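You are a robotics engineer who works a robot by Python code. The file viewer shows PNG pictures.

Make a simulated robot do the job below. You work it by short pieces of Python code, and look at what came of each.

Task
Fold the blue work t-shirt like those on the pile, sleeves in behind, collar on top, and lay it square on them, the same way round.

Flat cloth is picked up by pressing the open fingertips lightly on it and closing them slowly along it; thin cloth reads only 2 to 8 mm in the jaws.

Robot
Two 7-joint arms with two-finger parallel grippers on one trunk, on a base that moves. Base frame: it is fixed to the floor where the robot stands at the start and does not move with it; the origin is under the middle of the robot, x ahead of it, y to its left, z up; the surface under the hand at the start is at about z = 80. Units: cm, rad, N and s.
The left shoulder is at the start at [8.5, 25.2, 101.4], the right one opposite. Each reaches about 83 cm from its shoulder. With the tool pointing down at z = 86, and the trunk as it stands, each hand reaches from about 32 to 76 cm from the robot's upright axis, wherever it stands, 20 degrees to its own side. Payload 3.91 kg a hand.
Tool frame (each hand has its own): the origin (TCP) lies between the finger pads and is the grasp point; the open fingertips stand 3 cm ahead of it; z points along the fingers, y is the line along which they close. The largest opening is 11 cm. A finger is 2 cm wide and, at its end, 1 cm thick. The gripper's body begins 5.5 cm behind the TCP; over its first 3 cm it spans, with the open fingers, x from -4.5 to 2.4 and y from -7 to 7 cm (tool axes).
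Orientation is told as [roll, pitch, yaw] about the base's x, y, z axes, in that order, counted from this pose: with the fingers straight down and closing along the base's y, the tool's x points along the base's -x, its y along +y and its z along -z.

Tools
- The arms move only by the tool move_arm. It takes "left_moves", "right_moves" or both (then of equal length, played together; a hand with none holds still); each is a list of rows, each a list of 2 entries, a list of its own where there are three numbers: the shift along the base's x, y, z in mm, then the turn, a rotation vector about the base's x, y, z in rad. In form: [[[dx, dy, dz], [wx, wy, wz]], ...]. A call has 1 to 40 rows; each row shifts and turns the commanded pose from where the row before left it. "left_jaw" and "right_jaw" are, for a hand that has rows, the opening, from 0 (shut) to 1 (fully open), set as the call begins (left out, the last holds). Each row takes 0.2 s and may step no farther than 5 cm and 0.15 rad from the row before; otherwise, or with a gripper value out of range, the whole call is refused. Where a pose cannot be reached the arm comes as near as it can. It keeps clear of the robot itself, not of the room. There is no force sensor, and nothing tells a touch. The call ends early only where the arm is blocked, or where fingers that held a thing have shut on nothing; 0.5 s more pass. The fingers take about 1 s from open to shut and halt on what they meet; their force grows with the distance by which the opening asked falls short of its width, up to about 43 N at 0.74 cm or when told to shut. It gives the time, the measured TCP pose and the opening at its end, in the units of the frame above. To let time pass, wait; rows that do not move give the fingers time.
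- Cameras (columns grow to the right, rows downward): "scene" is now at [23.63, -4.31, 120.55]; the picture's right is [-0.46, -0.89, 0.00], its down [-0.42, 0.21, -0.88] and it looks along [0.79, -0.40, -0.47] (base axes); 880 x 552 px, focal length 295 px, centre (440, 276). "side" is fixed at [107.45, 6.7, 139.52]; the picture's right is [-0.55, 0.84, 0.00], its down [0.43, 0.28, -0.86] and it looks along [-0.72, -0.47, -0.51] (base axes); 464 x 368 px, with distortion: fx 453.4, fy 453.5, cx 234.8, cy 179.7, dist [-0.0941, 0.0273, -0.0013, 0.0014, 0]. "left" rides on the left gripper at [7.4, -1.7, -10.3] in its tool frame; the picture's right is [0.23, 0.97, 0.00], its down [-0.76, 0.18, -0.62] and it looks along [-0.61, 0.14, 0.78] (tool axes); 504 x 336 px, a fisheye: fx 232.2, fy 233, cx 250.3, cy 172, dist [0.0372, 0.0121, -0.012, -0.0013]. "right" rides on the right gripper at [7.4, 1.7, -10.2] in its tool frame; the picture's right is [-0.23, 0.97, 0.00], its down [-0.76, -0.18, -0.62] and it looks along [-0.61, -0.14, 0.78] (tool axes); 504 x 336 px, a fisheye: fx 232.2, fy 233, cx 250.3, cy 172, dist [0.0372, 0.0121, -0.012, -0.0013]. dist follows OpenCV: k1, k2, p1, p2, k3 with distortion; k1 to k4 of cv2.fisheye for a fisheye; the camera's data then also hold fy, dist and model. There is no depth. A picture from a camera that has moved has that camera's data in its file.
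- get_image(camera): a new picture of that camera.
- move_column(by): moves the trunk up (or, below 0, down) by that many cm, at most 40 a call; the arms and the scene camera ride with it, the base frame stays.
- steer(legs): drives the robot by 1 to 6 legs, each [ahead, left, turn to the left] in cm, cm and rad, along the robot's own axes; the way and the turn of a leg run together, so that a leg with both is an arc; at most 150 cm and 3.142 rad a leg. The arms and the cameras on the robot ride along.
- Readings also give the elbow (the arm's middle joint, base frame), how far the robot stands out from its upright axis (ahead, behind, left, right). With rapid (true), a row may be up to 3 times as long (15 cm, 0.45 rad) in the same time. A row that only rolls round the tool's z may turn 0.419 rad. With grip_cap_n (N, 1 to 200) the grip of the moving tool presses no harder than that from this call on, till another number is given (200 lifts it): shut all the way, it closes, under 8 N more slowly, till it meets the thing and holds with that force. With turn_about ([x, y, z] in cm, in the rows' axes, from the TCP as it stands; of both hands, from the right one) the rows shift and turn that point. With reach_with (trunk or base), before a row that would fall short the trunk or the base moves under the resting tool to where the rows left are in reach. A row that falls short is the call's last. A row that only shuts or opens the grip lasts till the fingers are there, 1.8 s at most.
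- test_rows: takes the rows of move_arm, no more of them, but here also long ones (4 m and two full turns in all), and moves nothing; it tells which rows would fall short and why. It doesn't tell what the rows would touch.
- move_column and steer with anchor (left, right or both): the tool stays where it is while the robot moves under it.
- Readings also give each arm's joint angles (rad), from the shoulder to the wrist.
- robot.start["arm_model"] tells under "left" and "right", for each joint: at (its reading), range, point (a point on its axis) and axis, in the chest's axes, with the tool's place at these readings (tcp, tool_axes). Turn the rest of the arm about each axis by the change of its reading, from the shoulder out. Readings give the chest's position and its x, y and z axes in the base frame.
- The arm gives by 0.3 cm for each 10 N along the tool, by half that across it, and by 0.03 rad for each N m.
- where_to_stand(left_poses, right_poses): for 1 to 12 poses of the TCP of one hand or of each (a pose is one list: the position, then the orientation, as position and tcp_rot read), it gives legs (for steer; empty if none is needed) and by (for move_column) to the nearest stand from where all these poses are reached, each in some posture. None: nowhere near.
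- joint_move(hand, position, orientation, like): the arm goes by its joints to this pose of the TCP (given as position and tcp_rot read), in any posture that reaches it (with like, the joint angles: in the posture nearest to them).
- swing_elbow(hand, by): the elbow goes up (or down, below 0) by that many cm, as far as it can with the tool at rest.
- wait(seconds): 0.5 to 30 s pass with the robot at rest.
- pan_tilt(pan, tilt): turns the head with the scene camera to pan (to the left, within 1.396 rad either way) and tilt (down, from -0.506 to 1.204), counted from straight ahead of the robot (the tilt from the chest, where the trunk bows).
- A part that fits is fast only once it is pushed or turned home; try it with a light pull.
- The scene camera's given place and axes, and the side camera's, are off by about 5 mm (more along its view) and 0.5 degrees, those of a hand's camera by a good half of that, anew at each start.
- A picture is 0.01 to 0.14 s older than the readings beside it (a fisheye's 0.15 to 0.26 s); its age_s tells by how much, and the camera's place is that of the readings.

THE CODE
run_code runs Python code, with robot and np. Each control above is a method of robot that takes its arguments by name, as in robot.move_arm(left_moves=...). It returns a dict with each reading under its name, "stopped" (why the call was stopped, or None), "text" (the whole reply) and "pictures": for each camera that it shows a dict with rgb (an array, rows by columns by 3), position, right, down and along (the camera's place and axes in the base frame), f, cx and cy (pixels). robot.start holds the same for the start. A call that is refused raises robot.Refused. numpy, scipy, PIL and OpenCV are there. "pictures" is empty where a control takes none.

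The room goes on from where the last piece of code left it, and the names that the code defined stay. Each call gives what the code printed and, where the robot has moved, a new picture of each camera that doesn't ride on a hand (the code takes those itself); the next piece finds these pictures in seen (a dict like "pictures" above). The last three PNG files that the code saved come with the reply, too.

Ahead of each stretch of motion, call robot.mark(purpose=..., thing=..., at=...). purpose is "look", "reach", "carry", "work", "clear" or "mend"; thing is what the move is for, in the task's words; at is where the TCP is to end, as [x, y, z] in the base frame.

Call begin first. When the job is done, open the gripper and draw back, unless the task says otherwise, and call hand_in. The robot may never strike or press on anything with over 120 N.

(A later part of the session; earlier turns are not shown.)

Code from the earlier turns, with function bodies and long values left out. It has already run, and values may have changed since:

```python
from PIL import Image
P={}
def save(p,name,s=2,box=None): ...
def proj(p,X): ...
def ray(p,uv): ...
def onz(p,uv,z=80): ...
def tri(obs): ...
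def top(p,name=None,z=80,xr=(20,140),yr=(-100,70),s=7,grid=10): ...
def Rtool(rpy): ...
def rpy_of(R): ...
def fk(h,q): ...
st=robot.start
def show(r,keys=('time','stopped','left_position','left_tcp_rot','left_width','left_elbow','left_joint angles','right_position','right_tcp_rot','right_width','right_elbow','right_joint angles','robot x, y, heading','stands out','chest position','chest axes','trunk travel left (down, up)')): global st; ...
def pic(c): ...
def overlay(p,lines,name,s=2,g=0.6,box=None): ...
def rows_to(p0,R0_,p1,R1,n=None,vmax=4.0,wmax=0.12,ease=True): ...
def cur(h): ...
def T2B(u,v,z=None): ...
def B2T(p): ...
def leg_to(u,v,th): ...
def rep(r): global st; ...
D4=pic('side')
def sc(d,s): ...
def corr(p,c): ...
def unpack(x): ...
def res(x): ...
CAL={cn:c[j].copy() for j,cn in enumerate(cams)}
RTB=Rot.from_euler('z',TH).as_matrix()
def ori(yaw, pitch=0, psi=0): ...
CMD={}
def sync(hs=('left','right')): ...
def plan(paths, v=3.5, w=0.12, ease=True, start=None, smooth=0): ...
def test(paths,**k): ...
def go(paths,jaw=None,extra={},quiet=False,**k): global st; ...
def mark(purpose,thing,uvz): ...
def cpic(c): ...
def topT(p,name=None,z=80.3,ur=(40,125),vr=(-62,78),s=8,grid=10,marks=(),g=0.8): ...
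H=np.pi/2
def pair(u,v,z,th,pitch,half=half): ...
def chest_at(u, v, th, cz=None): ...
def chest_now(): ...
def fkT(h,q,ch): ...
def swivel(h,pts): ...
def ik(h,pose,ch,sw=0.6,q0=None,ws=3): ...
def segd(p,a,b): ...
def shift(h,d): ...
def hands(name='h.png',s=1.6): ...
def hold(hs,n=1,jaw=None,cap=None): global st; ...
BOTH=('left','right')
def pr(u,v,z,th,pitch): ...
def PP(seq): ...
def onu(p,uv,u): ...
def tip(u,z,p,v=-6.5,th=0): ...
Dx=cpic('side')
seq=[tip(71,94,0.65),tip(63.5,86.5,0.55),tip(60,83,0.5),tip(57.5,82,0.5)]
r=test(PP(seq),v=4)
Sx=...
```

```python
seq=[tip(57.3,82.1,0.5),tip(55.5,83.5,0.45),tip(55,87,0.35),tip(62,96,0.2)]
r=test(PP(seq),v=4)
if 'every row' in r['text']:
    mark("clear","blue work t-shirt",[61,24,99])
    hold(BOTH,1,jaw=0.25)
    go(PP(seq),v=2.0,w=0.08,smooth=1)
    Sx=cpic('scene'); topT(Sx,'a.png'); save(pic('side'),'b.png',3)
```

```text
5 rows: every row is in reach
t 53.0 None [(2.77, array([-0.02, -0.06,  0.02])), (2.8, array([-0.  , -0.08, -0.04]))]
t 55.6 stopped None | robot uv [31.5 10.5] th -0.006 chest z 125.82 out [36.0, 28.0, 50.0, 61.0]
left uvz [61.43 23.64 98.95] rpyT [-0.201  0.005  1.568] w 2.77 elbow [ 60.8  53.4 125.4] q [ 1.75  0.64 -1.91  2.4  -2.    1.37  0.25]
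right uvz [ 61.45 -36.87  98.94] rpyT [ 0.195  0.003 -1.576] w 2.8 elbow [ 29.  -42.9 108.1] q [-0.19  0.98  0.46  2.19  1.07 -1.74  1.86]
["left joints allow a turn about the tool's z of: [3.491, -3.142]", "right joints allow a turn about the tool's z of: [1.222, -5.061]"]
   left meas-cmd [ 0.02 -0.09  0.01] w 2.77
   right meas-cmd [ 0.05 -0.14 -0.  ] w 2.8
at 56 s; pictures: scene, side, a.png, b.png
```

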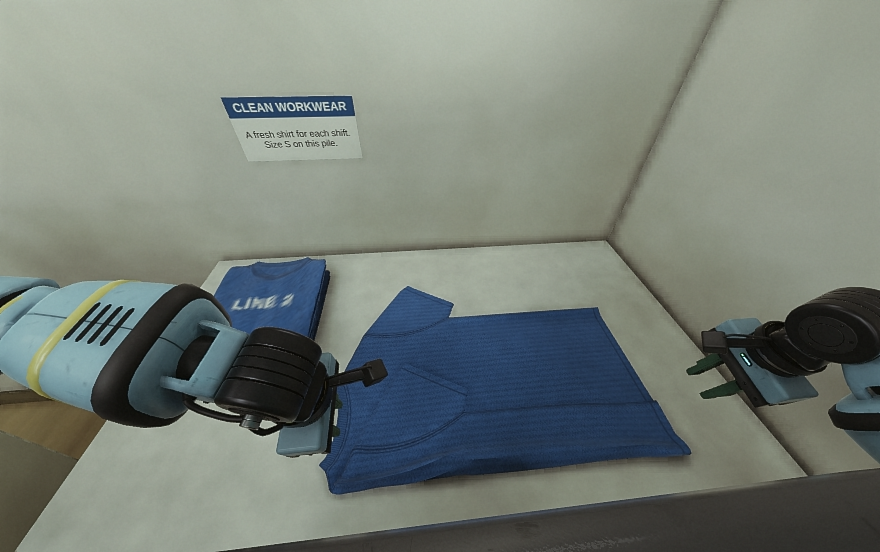

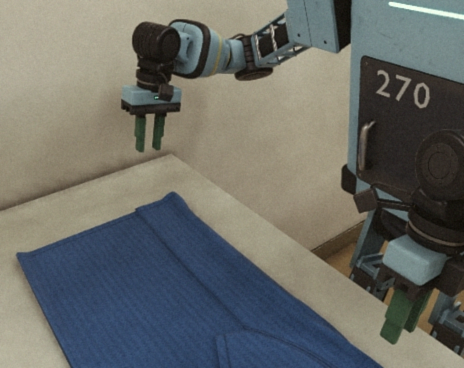

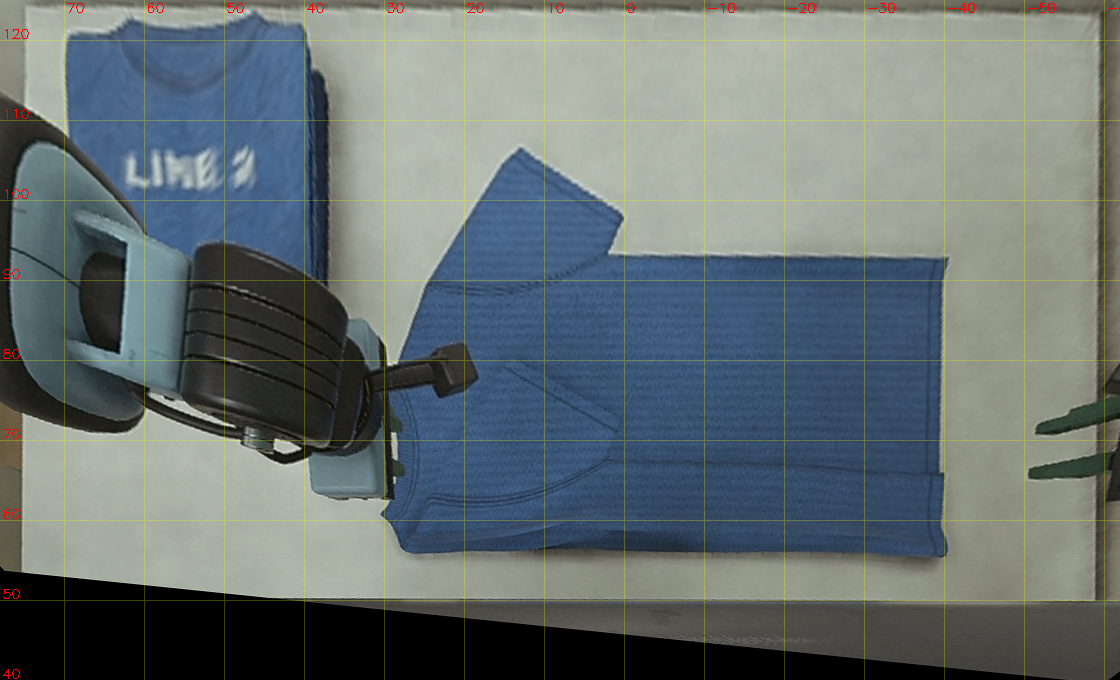

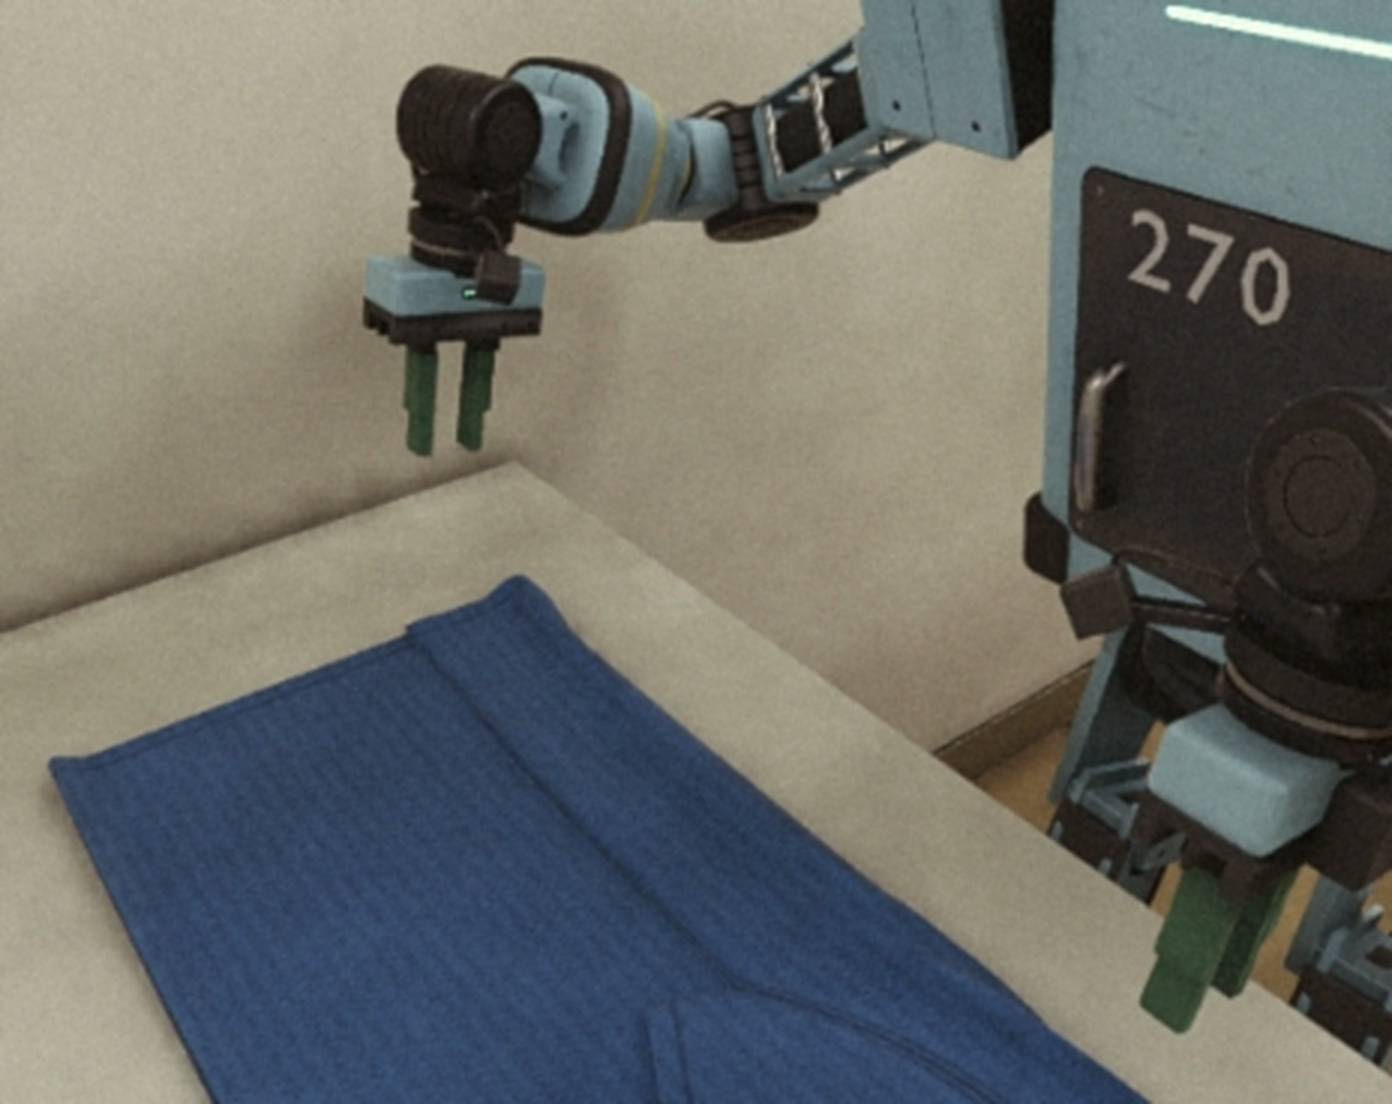

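```python
def inchest(p,cp,C):
    q=dict(p); q['position']=C.T@(p['position']-cp)
    for k in('right','down','along'): q[k]=C.T@p[k]
    return q
Dc=corr(P['side'],CAL['side'])
D_a=inchest(Dc,np.array(robot.start['chest position']),np.array(robot.start['chest axes']).T)
D_b=inchest(Dc,np.array(st['chest position']),np.array(st['chest axes']).T)
cp4,C4=chest_at(26.8,-0.7,-0.118,111.94); D_c=inchest(Dc,RTB@cp4,RTB@C4)
for n,a,b in [('panelTL',(1178,461),(1087,166)),('handleTop',(1214,541),(1112,368)),('bumper',(1146,595),(1028,565))]:
    X,e=tri([(D_a,np.array(a)/3),(D_b,np.array(b)/3)]); print(n,X.round(1),e,proj(D_c,X).round(0))
save((255*(D4['rgb']/255.)**0.6).astype(np.uint8),'b.png',5,(280,90,464,340))
topT(Sx,'a.png',z=85.3,ur=(76,124),vr=(28,74),s=20,grid=5)
```

```text
panelTL [ 11.4 -12.5  -4.2] [array([-0.,  0.]), array([-0., -0.])] [306. 126.]
handleTop [ 11.9  -9.7 -15. ] [array([-0.5,  0.2]), array([ 0.7, -0.2])] [329. 168.]
bumper [ 10.4 -16.5 -33.1] [array([-0.2,  0.1]), array([ 0.3, -0.1])] [335. 199.]
at 56 s; pictures: b.png, a.png
```

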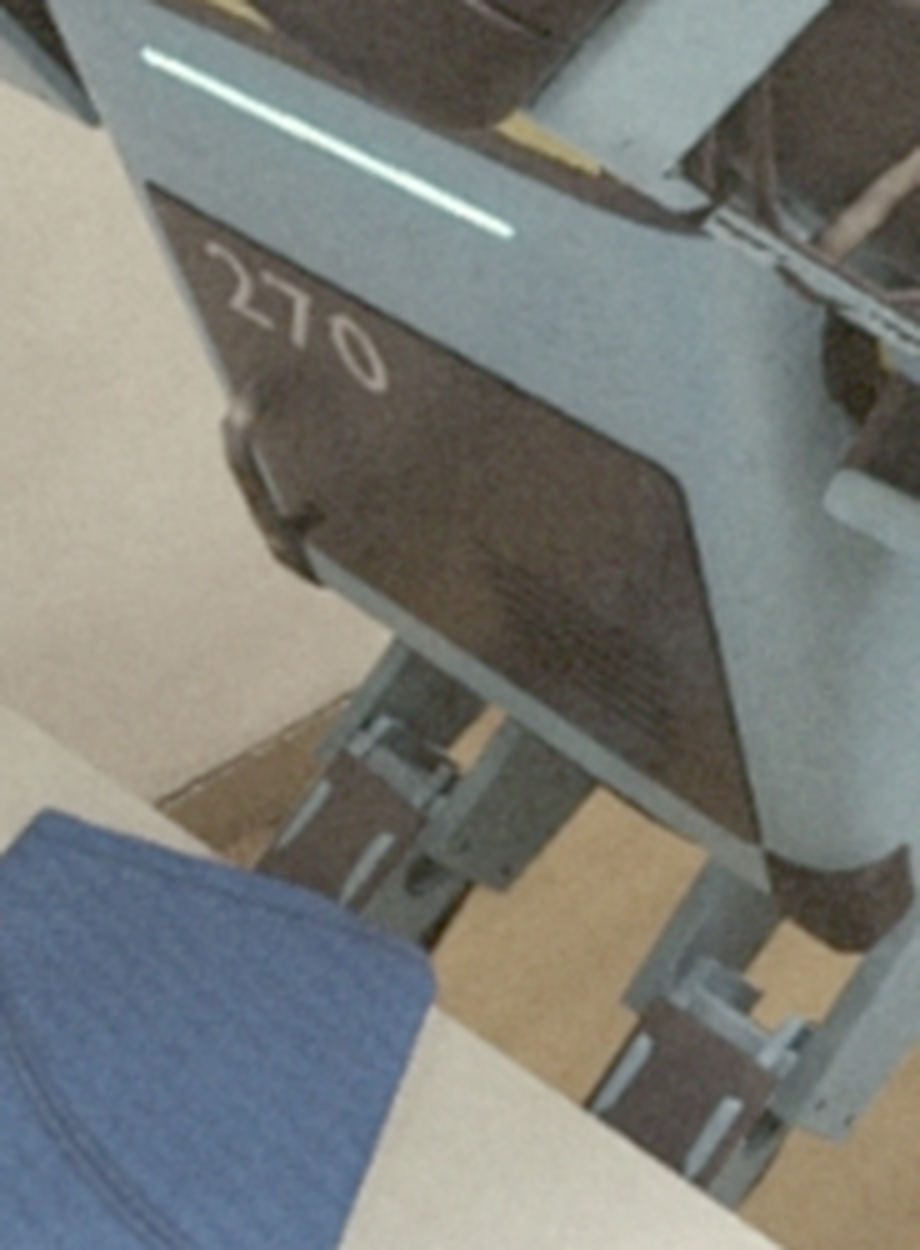

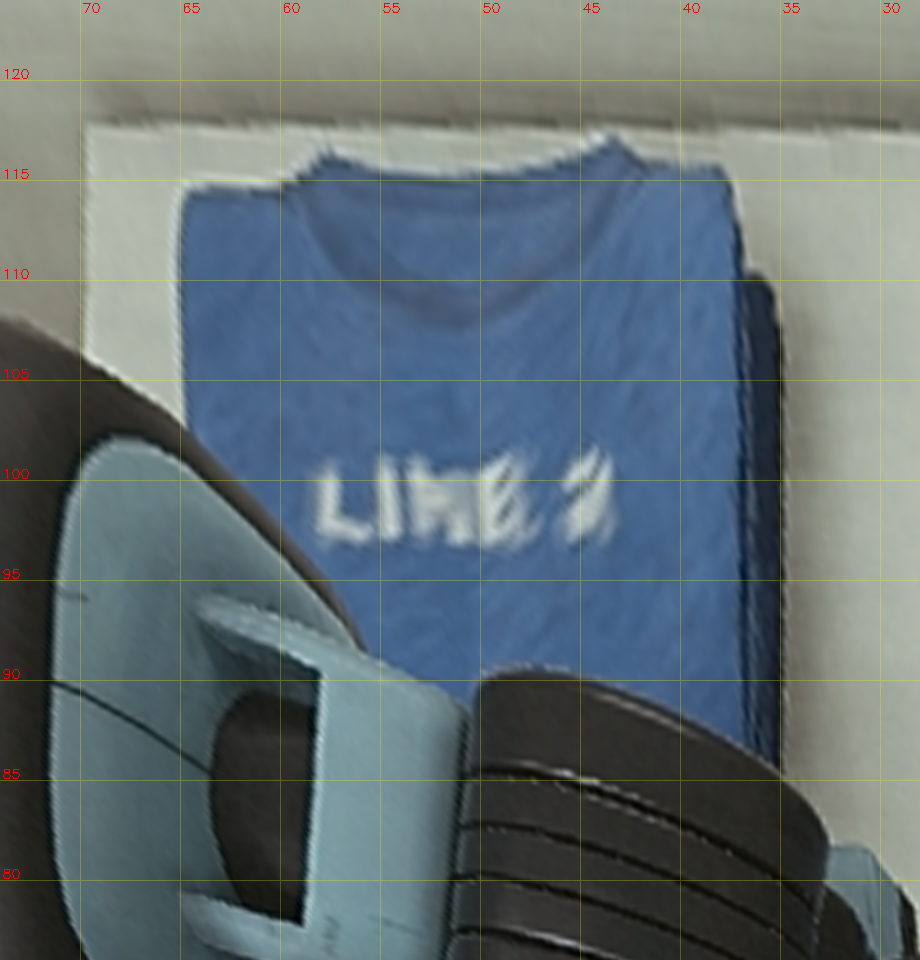

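```python
gL=np.array([102.5,12.3]); gR=np.array([90.3,-37.2])
p={'left':[(np.array([87,15,106.]),ori(H))],'right':[(np.array([80,-34,106.]),ori(-H))]}
r=test(p)
if 'every row' in r['text']:
    mark("reach","blue work t-shirt's far sleeve and hem",[*gL,86])
    go(p,jaw={'left':0.33,'right':0.33},v=4)
    rep(robot.move_column(by=-13.5))
    rep(robot.steer(legs=[leg_to(37.8,9.0,0.0)])); sync()
    test({'left':[(np.r_[gL,86],ori(H)),(np.r_[gL,83],ori(H))],'right':[(np.r_[gR,86],ori(-H)),(np.r_[gR,83],ori(-H))]})
```

```text
2 rows: every row is in reach
t 57.8 stopped None | robot uv [31.5 10.5] th -0.006 chest z 125.81 out [61.0, 28.0, 34.0, 59.0]
left uvz [ 86.98  14.98 106.03] rpyT [0.003 0.005 1.569] w 3.67 elbow [ 65.8  37.4 127.2] q [ 1.78  0.14 -1.71  1.05 -1.45  1.49 -0.67]
right uvz [ 79.98 -34.12 105.96] rpyT [-0.007  0.002 -1.572] w 3.58 elbow [ 51.1 -41.  117.1] q [ 1.2   0.97 -0.79  1.46  1.24 -1.87  1.9 ]
["left joints allow a turn about the tool's z of: [2.269, -3.665]", "right joints allow a turn about the tool's z of: [1.047, -4.887]"]
   left meas-cmd [-0.02 -0.02  0.03] w 3.67
   right meas-cmd [-0.02 -0.12 -0.04] w 3.58
t 60.0 stopped None | robot uv [31.5 10.5] th -0.006 chest z 111.95 out [61.0, 30.0, 38.0, 61.0]
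left uvz [87.05 14.97 92.64] rpyT [-0.002  0.002  1.57 ] w 3.67 elbow [ 71.4  41.6 109.7] q [ 2.03  0.26 -1.48  1.4  -1.63  1.64 -0.43]
right uvz [ 80.02 -34.15  92.53] rpyT [-0.007 -0.002 -1.574] w 3.58 elbow [ 53.  -42.4  99.5] q [ 1.27  1.02 -0.43  1.73  1.22 -2.01  1.97]
t 61.6 stopped None | robot uv [37.9  9.2] th 0.004 chest z 111.96 out [61.0, 30.0, 38.0, 61.0]
left uvz [93.32 13.88 92.56] rpyT [0.    0.002 1.576] w 3.67 elbow [ 77.6  40.4 109.6] q [ 2.03  0.26 -1.48  1.4  -1.63  1.64 -0.44]
right uvz [ 86.66 -35.28  92.52] rpyT [-8.000e-03 -1.000e-03 -1.567e+00] w 3.58 elbow [ 59.7 -43.7  99.5] q [ 1.27  1.02 -0.44  1.73  1.22 -2.01  1.97]
2 rows: every row is in reach
at 62 s; pictures: scene, side
```

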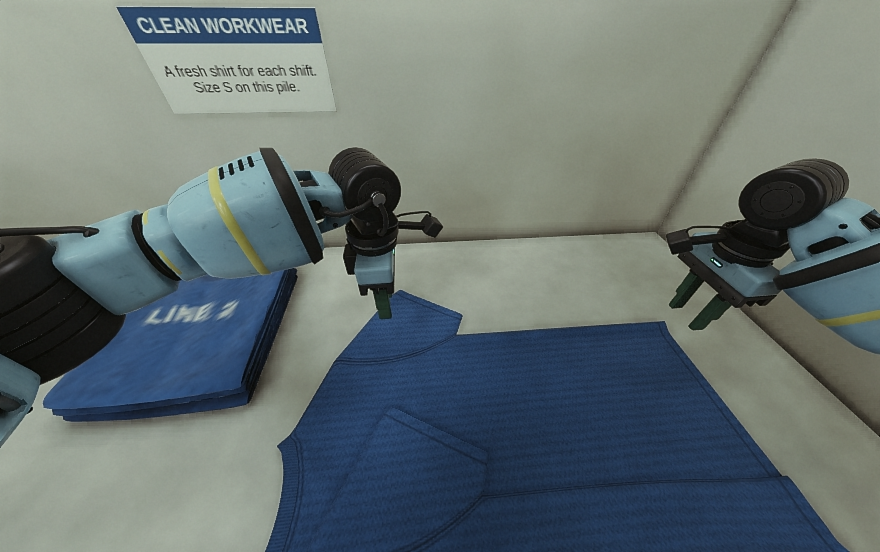

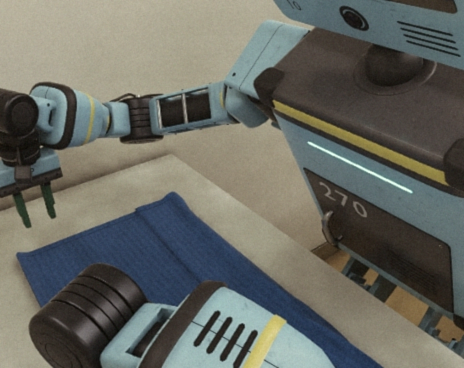

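```python
mark("reach","blue work t-shirt's far sleeve and hem",[*gL,83])
go({'left':[(np.r_[gL,85.5],ori(H))],'right':[(np.r_[gR,85.5],ori(-H))]},v=3)
def near(gl,gr,name='a.png',z=80.3,R=11,s=28,extra=()):
    a=topT(cpic('left'),z=z,marks=[gl,*extra],ur=(gl[0]-R,gl[0]+R),vr=(gl[1]-R,gl[1]+R),s=s,grid=2); b=topT(cpic('right'),z=z,marks=[gr,*extra],ur=(gr[0]-R,gr[0]+R),vr=(gr[1]-R,gr[1]+R),s=s,grid=2)
    n=min(len(a),len(b)); Image.fromarray(np.hstack([a[:n],b[:n]])).save(name)
near(gL,gR)
```

```text
t 63.2 stopped None | robot uv [37.9  9.2] th 0.004 chest z 111.96 out [70.0, 30.0, 31.0, 60.0]
left uvz [102.57  12.22  85.44] rpyT [0.    0.    1.576] w 3.67 elbow [ 77.7  30.3 106.9] q [ 1.95 -0.04 -1.53  0.69 -1.69  1.5  -0.84]
right uvz [ 90.36 -37.2   85.48] rpyT [-0.003 -0.003 -1.565] w 3.58 elbow [ 60.6 -43.5 100.1] q [ 1.34  1.03 -0.7   1.52  1.2  -1.75  1.87]
["left joints allow a turn about the tool's z of: [2.094, -3.84]", "right joints allow a turn about the tool's z of: [1.222, -4.887]"]
   left meas-cmd [ 0.07 -0.08 -0.06] w 3.67
   right meas-cmd [ 0.06  0.   -0.02] w 3.58
at 63 s; pictures: scene, side, a.png
```

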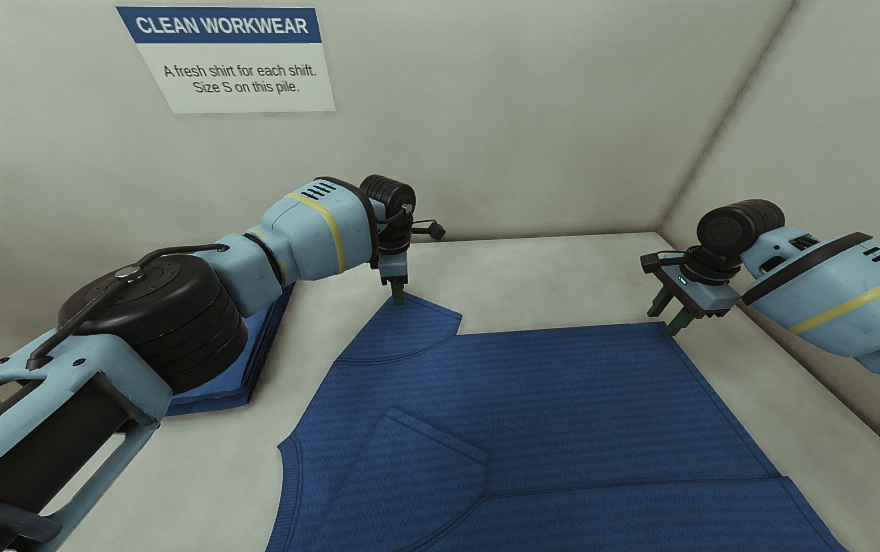

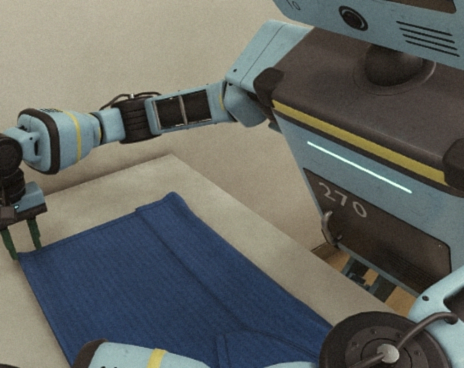

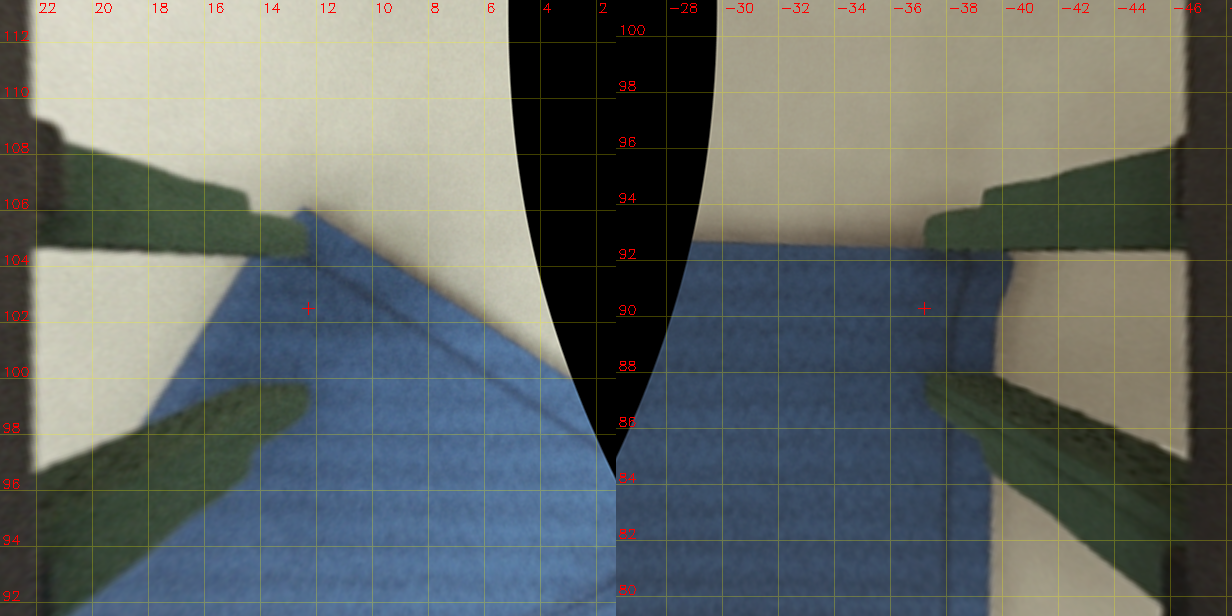

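```python
gL=np.array([102.4,12.1]); gR=np.array([89.95,-37.4])
r=go({'left':[(np.r_[gL,83.05],ori(H))],'right':[(np.r_[gR,82.9],ori(-H))]},v=1.0,ease=False,quiet=True)
dz={h:B2T(r[h+'_position'])[2]-CMD[h][0][2] for h in BOTH}; print(dz)
```

```text
left meas-cmd [ 0.06 -0.01  0.31] w 3.67
   right meas-cmd [ 0.06 -0.01  0.19] w 3.58
{'left': np.float64(0.3100000000000023), 'right': np.float64(0.18999999999999773)}
at 64 s; pictures: scene, side
```

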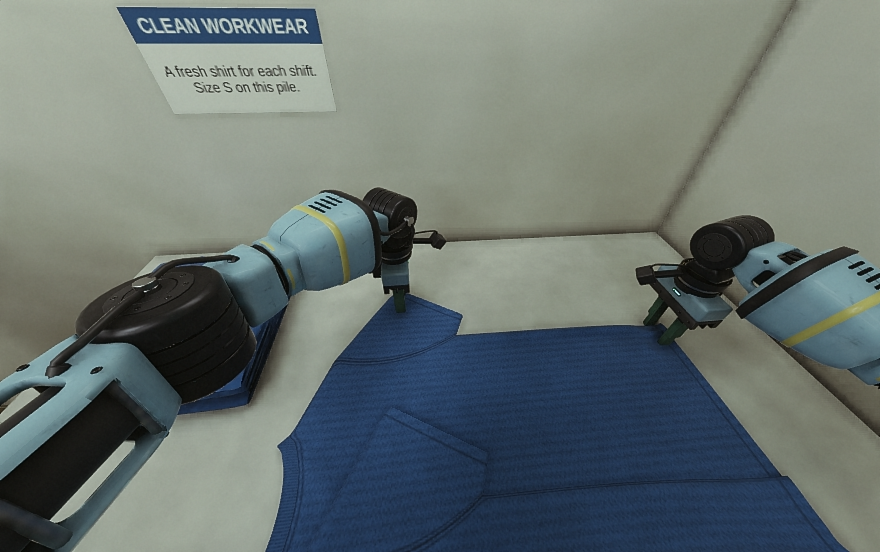

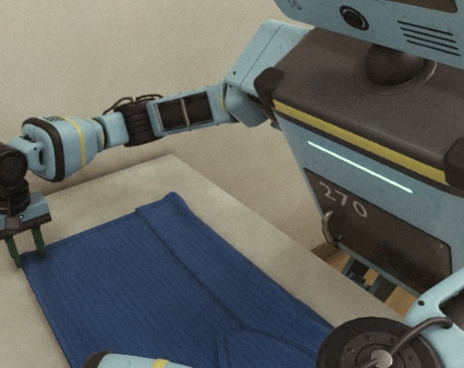

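```python
mark("work","blue work t-shirt's far sleeve and hem",[gL[0]-1.6,gL[1],83])
go({'left':[shift('left',[-1.6,0,0.08])],'right':[shift('right',[-1.6,0,0])]},jaw={'left':0,'right':0},extra=dict(grip_cap_n=7.5),v=0.3,ease=False,quiet=True)
hold(BOTH,1,jaw=0,cap=200)
hands(); Sx=cpic('scene'); topT(Sx,'a.png')
```

```text
left meas-cmd [ 0.12 -0.01  0.21] w 1.54
   right meas-cmd [0.02 0.05 0.2 ] w 1.26
t 66.8 None [(0.31, array([ 0.02, -0.02,  0.18])), (0.34, array([0.03, 0.03, 0.21]))]
at 67 s; pictures: scene, side, h.png, a.png
```

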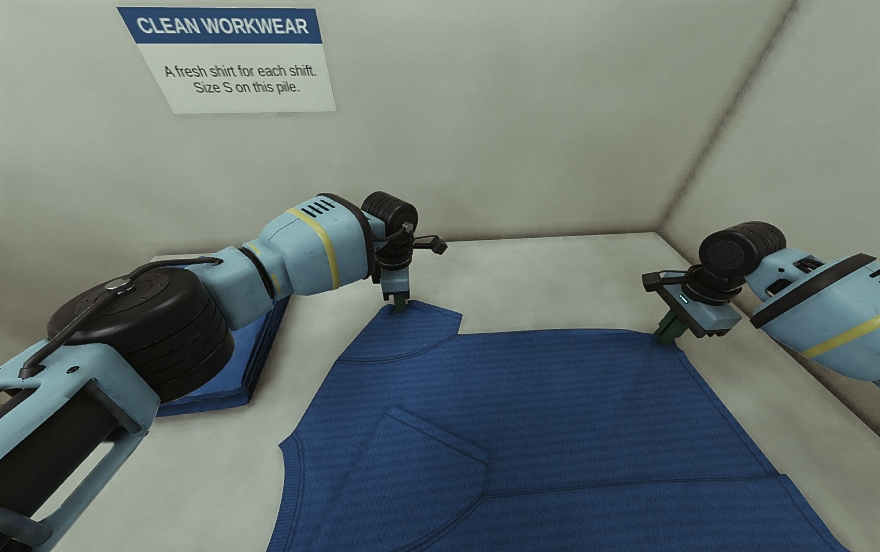

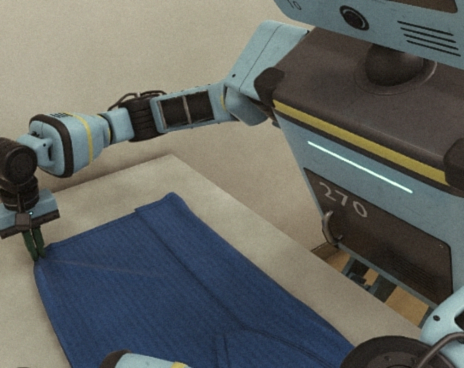

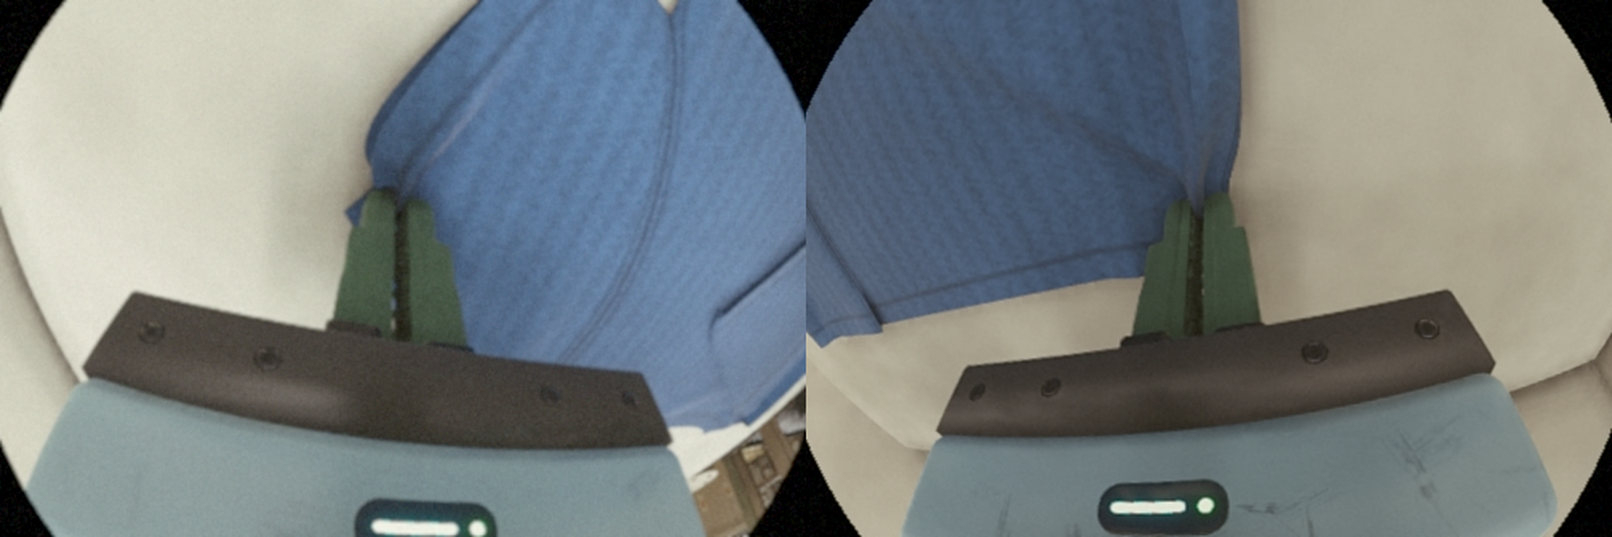

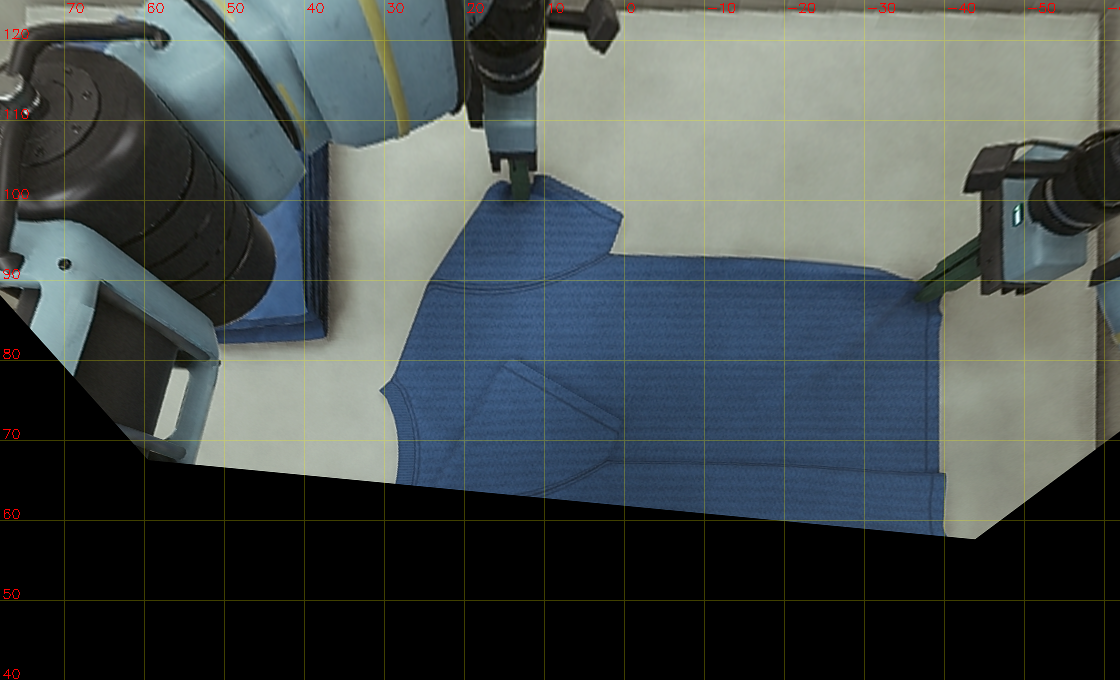

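```python
XC=83.2; LL=CMD['left'][0][0]-XC; LR=CMD['right'][0][0]-XC; print(LL,LR)
def sup(x,e=1.35): return (1-abs(x)**e)**(1/e)
def fold2(xl,xr,pit,dzl=0,dzr=0):
    tl=np.array([XC+LL*xl,gL[1],80.4+LL*sup(xl)+dzl]); tr=np.array([XC+LR*xr,gR[1],80.4+LR*sup(xr,1.8)+dzr])
    Rl=ori(H,pit); Rr=ori(-H,pit)
    return ((tl-3*Rl[:,2],Rl),(tr-3*Rr[:,2],Rr))
seq=[fold2(0.93,0.95,0),fold2(0.75,0.7,0,0,0.3),fold2(0.55,0.35,0,0,0.7),fold2(0.33,-0.05,0,0,1.0)]
for s in seq: print(s[0][0].round(1),s[1][0].round(1))
mark("work","blue work t-shirt's far sleeve and side",[XC,gL[1],98])
go(PP(seq),v=1.8,smooth=1)
rep(robot.steer(legs=[[-11.5,0,0]],anchor='right')); sync()
hands()
```

```text
17.60000000000001 5.150000000000006
[99.6 12.1 86.4] [ 88.1 -37.4  84.7]
[96.4 12.1 91. ] [ 86.8 -37.4  87.1]
[92.9 12.1 94.8] [ 85.  -37.4  88.8]
[89.  12.1 98. ] [ 82.9 -37.4  89.5]
t 69.8 stopped None | robot uv [37.9  9.2] th 0.004 chest z 111.94 out [57.0, 30.0, 38.0, 64.0]
left uvz [89.08 12.11 97.98] rpyT [0.002 0.    1.573] w 0.31 elbow [ 77.6  40.3 112.2] q [ 2.1   0.26 -1.42  1.55 -1.55  1.73 -0.29]
right uvz [ 83.06 -37.42  89.49] rpyT [-0.004  0.002 -1.571] w 0.34 elbow [ 54.2 -47.3 103.7] q [ 1.19  1.27 -0.58  1.83  1.38 -1.75  2.  ]
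["left joints allow a turn about the tool's z of: [2.618, -3.316]", "right joints allow a turn about the tool's z of: [1.047, -4.887]"]
   left meas-cmd [ 0.07  0.01 -0.01] w 0.31
   right meas-cmd [ 0.11 -0.02 -0.05] w 0.34
t 73.0 stopped None | robot uv [26.7  9.4] th 0.009 chest z 111.9 out [62.0, 30.0, 38.0, 58.0]
left uvz [77.9  12.2  97.96] rpyT [0.002 0.    1.574] w 0.31 elbow [ 66.4  40.4 112.1] q [ 2.1   0.26 -1.42  1.55 -1.55  1.73 -0.29]
right uvz [ 83.56 -37.19  89.52] rpyT [ 1.000e-03  0.000e+00 -1.567e+00] w 0.34 elbow [ 53.7 -41.1 101.3] q [ 1.52  0.92 -0.72  1.34  1.14 -1.85  1.79]
at 73 s; pictures: scene, side, h.png
```

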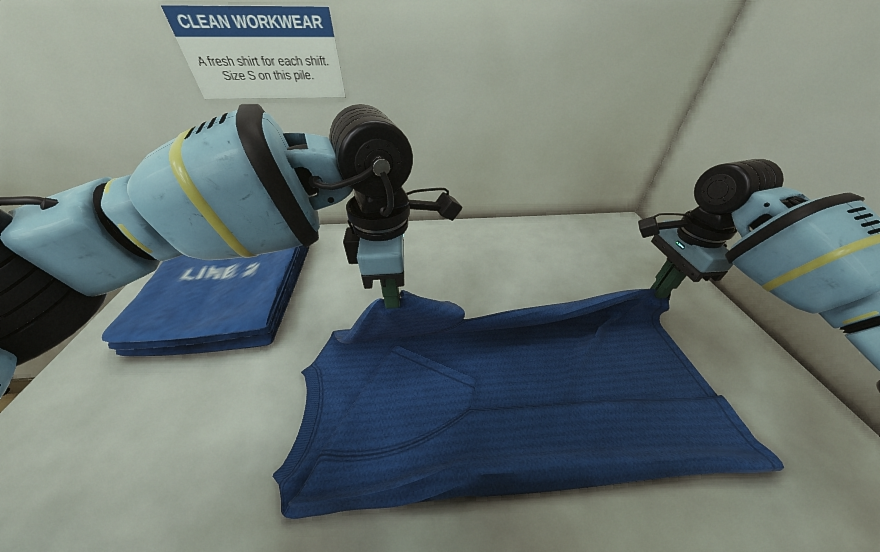

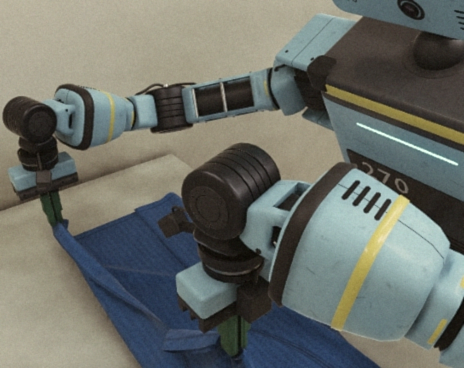

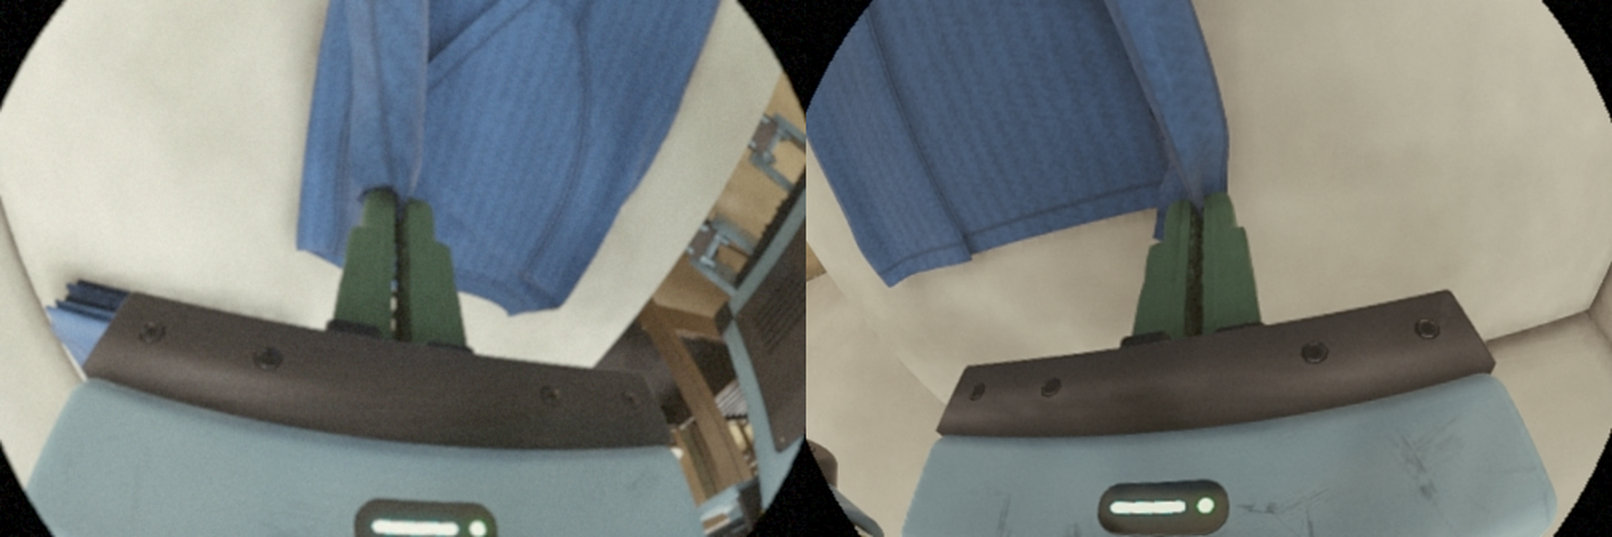

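```python
def avg(c,n=3):
    ps=[cpic(c) for i in range(n)]; p=dict(ps[0]); p['rgb']=np.mean([q['rgb'].astype(float) for q in ps],0).astype(np.uint8); return p
def zoom(p,name,box,s,g=0.55):
    save((255*(p['rgb']/255.)**g).astype(np.uint8),name,s,box)
Sx=avg('scene'); Dx=avg('side')
zoom(Sx,'a.png',(260,260,720,460),3.6); zoom(Dx,'b.png',(20,180,280,368),5)
```

```text
at 73 s; pictures: a.png, b.png
```

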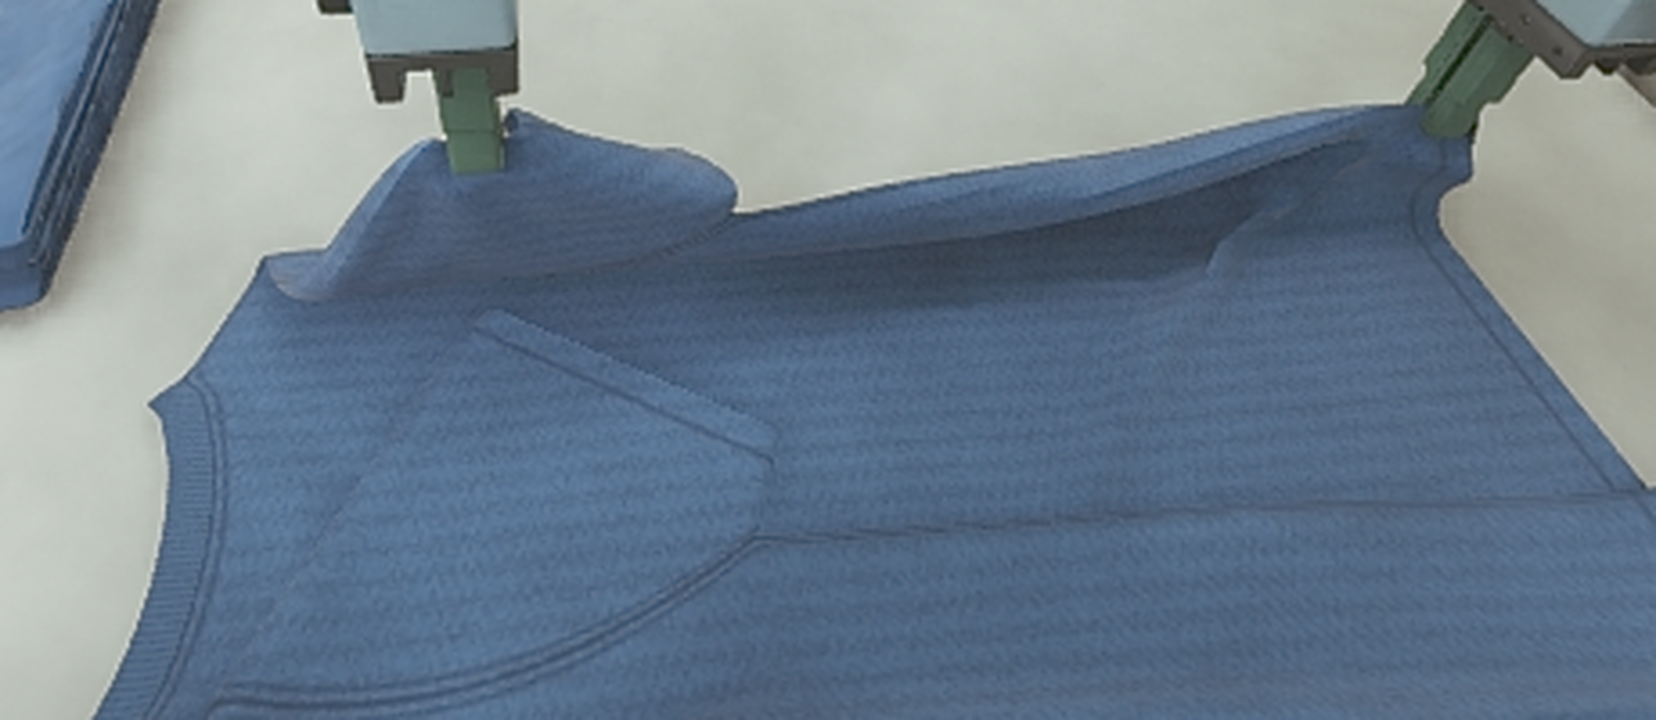

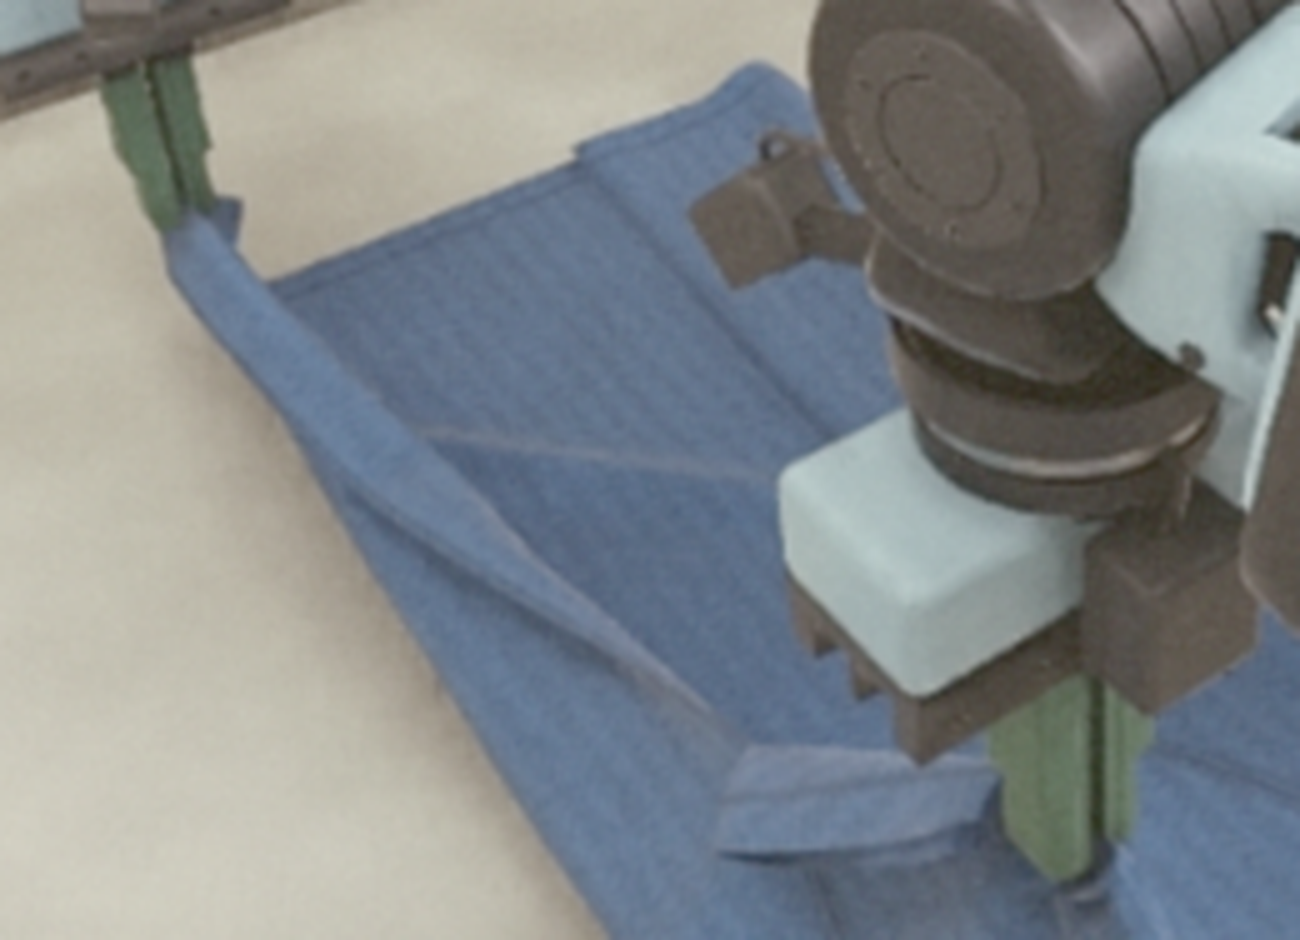

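```python
seq=[fold2(-0.55,-0.4,0.15,0,0.5),fold2(-0.75,-0.7,0.3,0.3,0.3),fold2(-0.92,-0.9,0.45,0.6,0.5),fold2(-1.0,-1.0,0.55,1.8,1.7)]
for s in seq: print(s[0][0].round(1),s[1][0].round(1))
r=test(PP(seq),v=4)
if 'every row' in r['text']:
    mark("work","blue work t-shirt's far sleeve and side",seq[-1][0][0])
    go(PP(seq),v=1.8,smooth=1)
    Sx=avg('scene'); topT(Sx,'a.png',ur=(45,100),vr=(-48,38),s=14,grid=5,z=80.8); hands()
```

```text
[73.1 12.1 94.7] [ 80.7 -37.4  88.4]
[69.1 12.1 91.2] [ 78.7 -37.4  87. ]
[65.7 12.1 87.1] [ 77.3 -37.4  85.5]
[64.  12.1 84.8] [ 76.5 -37.4  84.7]
5 rows: every row is in reach
t 76.4 stopped None | robot uv [26.7  9.4] th 0.009 chest z 111.9 out [52.0, 30.0, 38.0, 65.0]
left uvz [63.98 12.1  84.79] rpyT [-0.546  0.002  1.573] w 0.31 elbow [ 65.8  40.4 105. ] q [ 1.92  0.26 -1.81  2.29 -2.35  1.73  0.48]
right uvz [ 76.44 -37.38  84.74] rpyT [ 0.548  0.003 -1.569] w 0.31 elbow [ 38.3 -48.8 106.2] q [ 0.82  1.44 -0.54  1.97  1.07 -0.94  2.17]
["left joints allow a turn about the tool's z of: [3.491, -2.793]", "right joints allow a turn about the tool's z of: [2.793, -5.236]"]
   left meas-cmd [-0.06  0.    0.03] w 0.31
   right meas-cmd [-0.04  0.02  0.08] w 0.31
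at 77 s; pictures: scene, side, a.png, h.png
```

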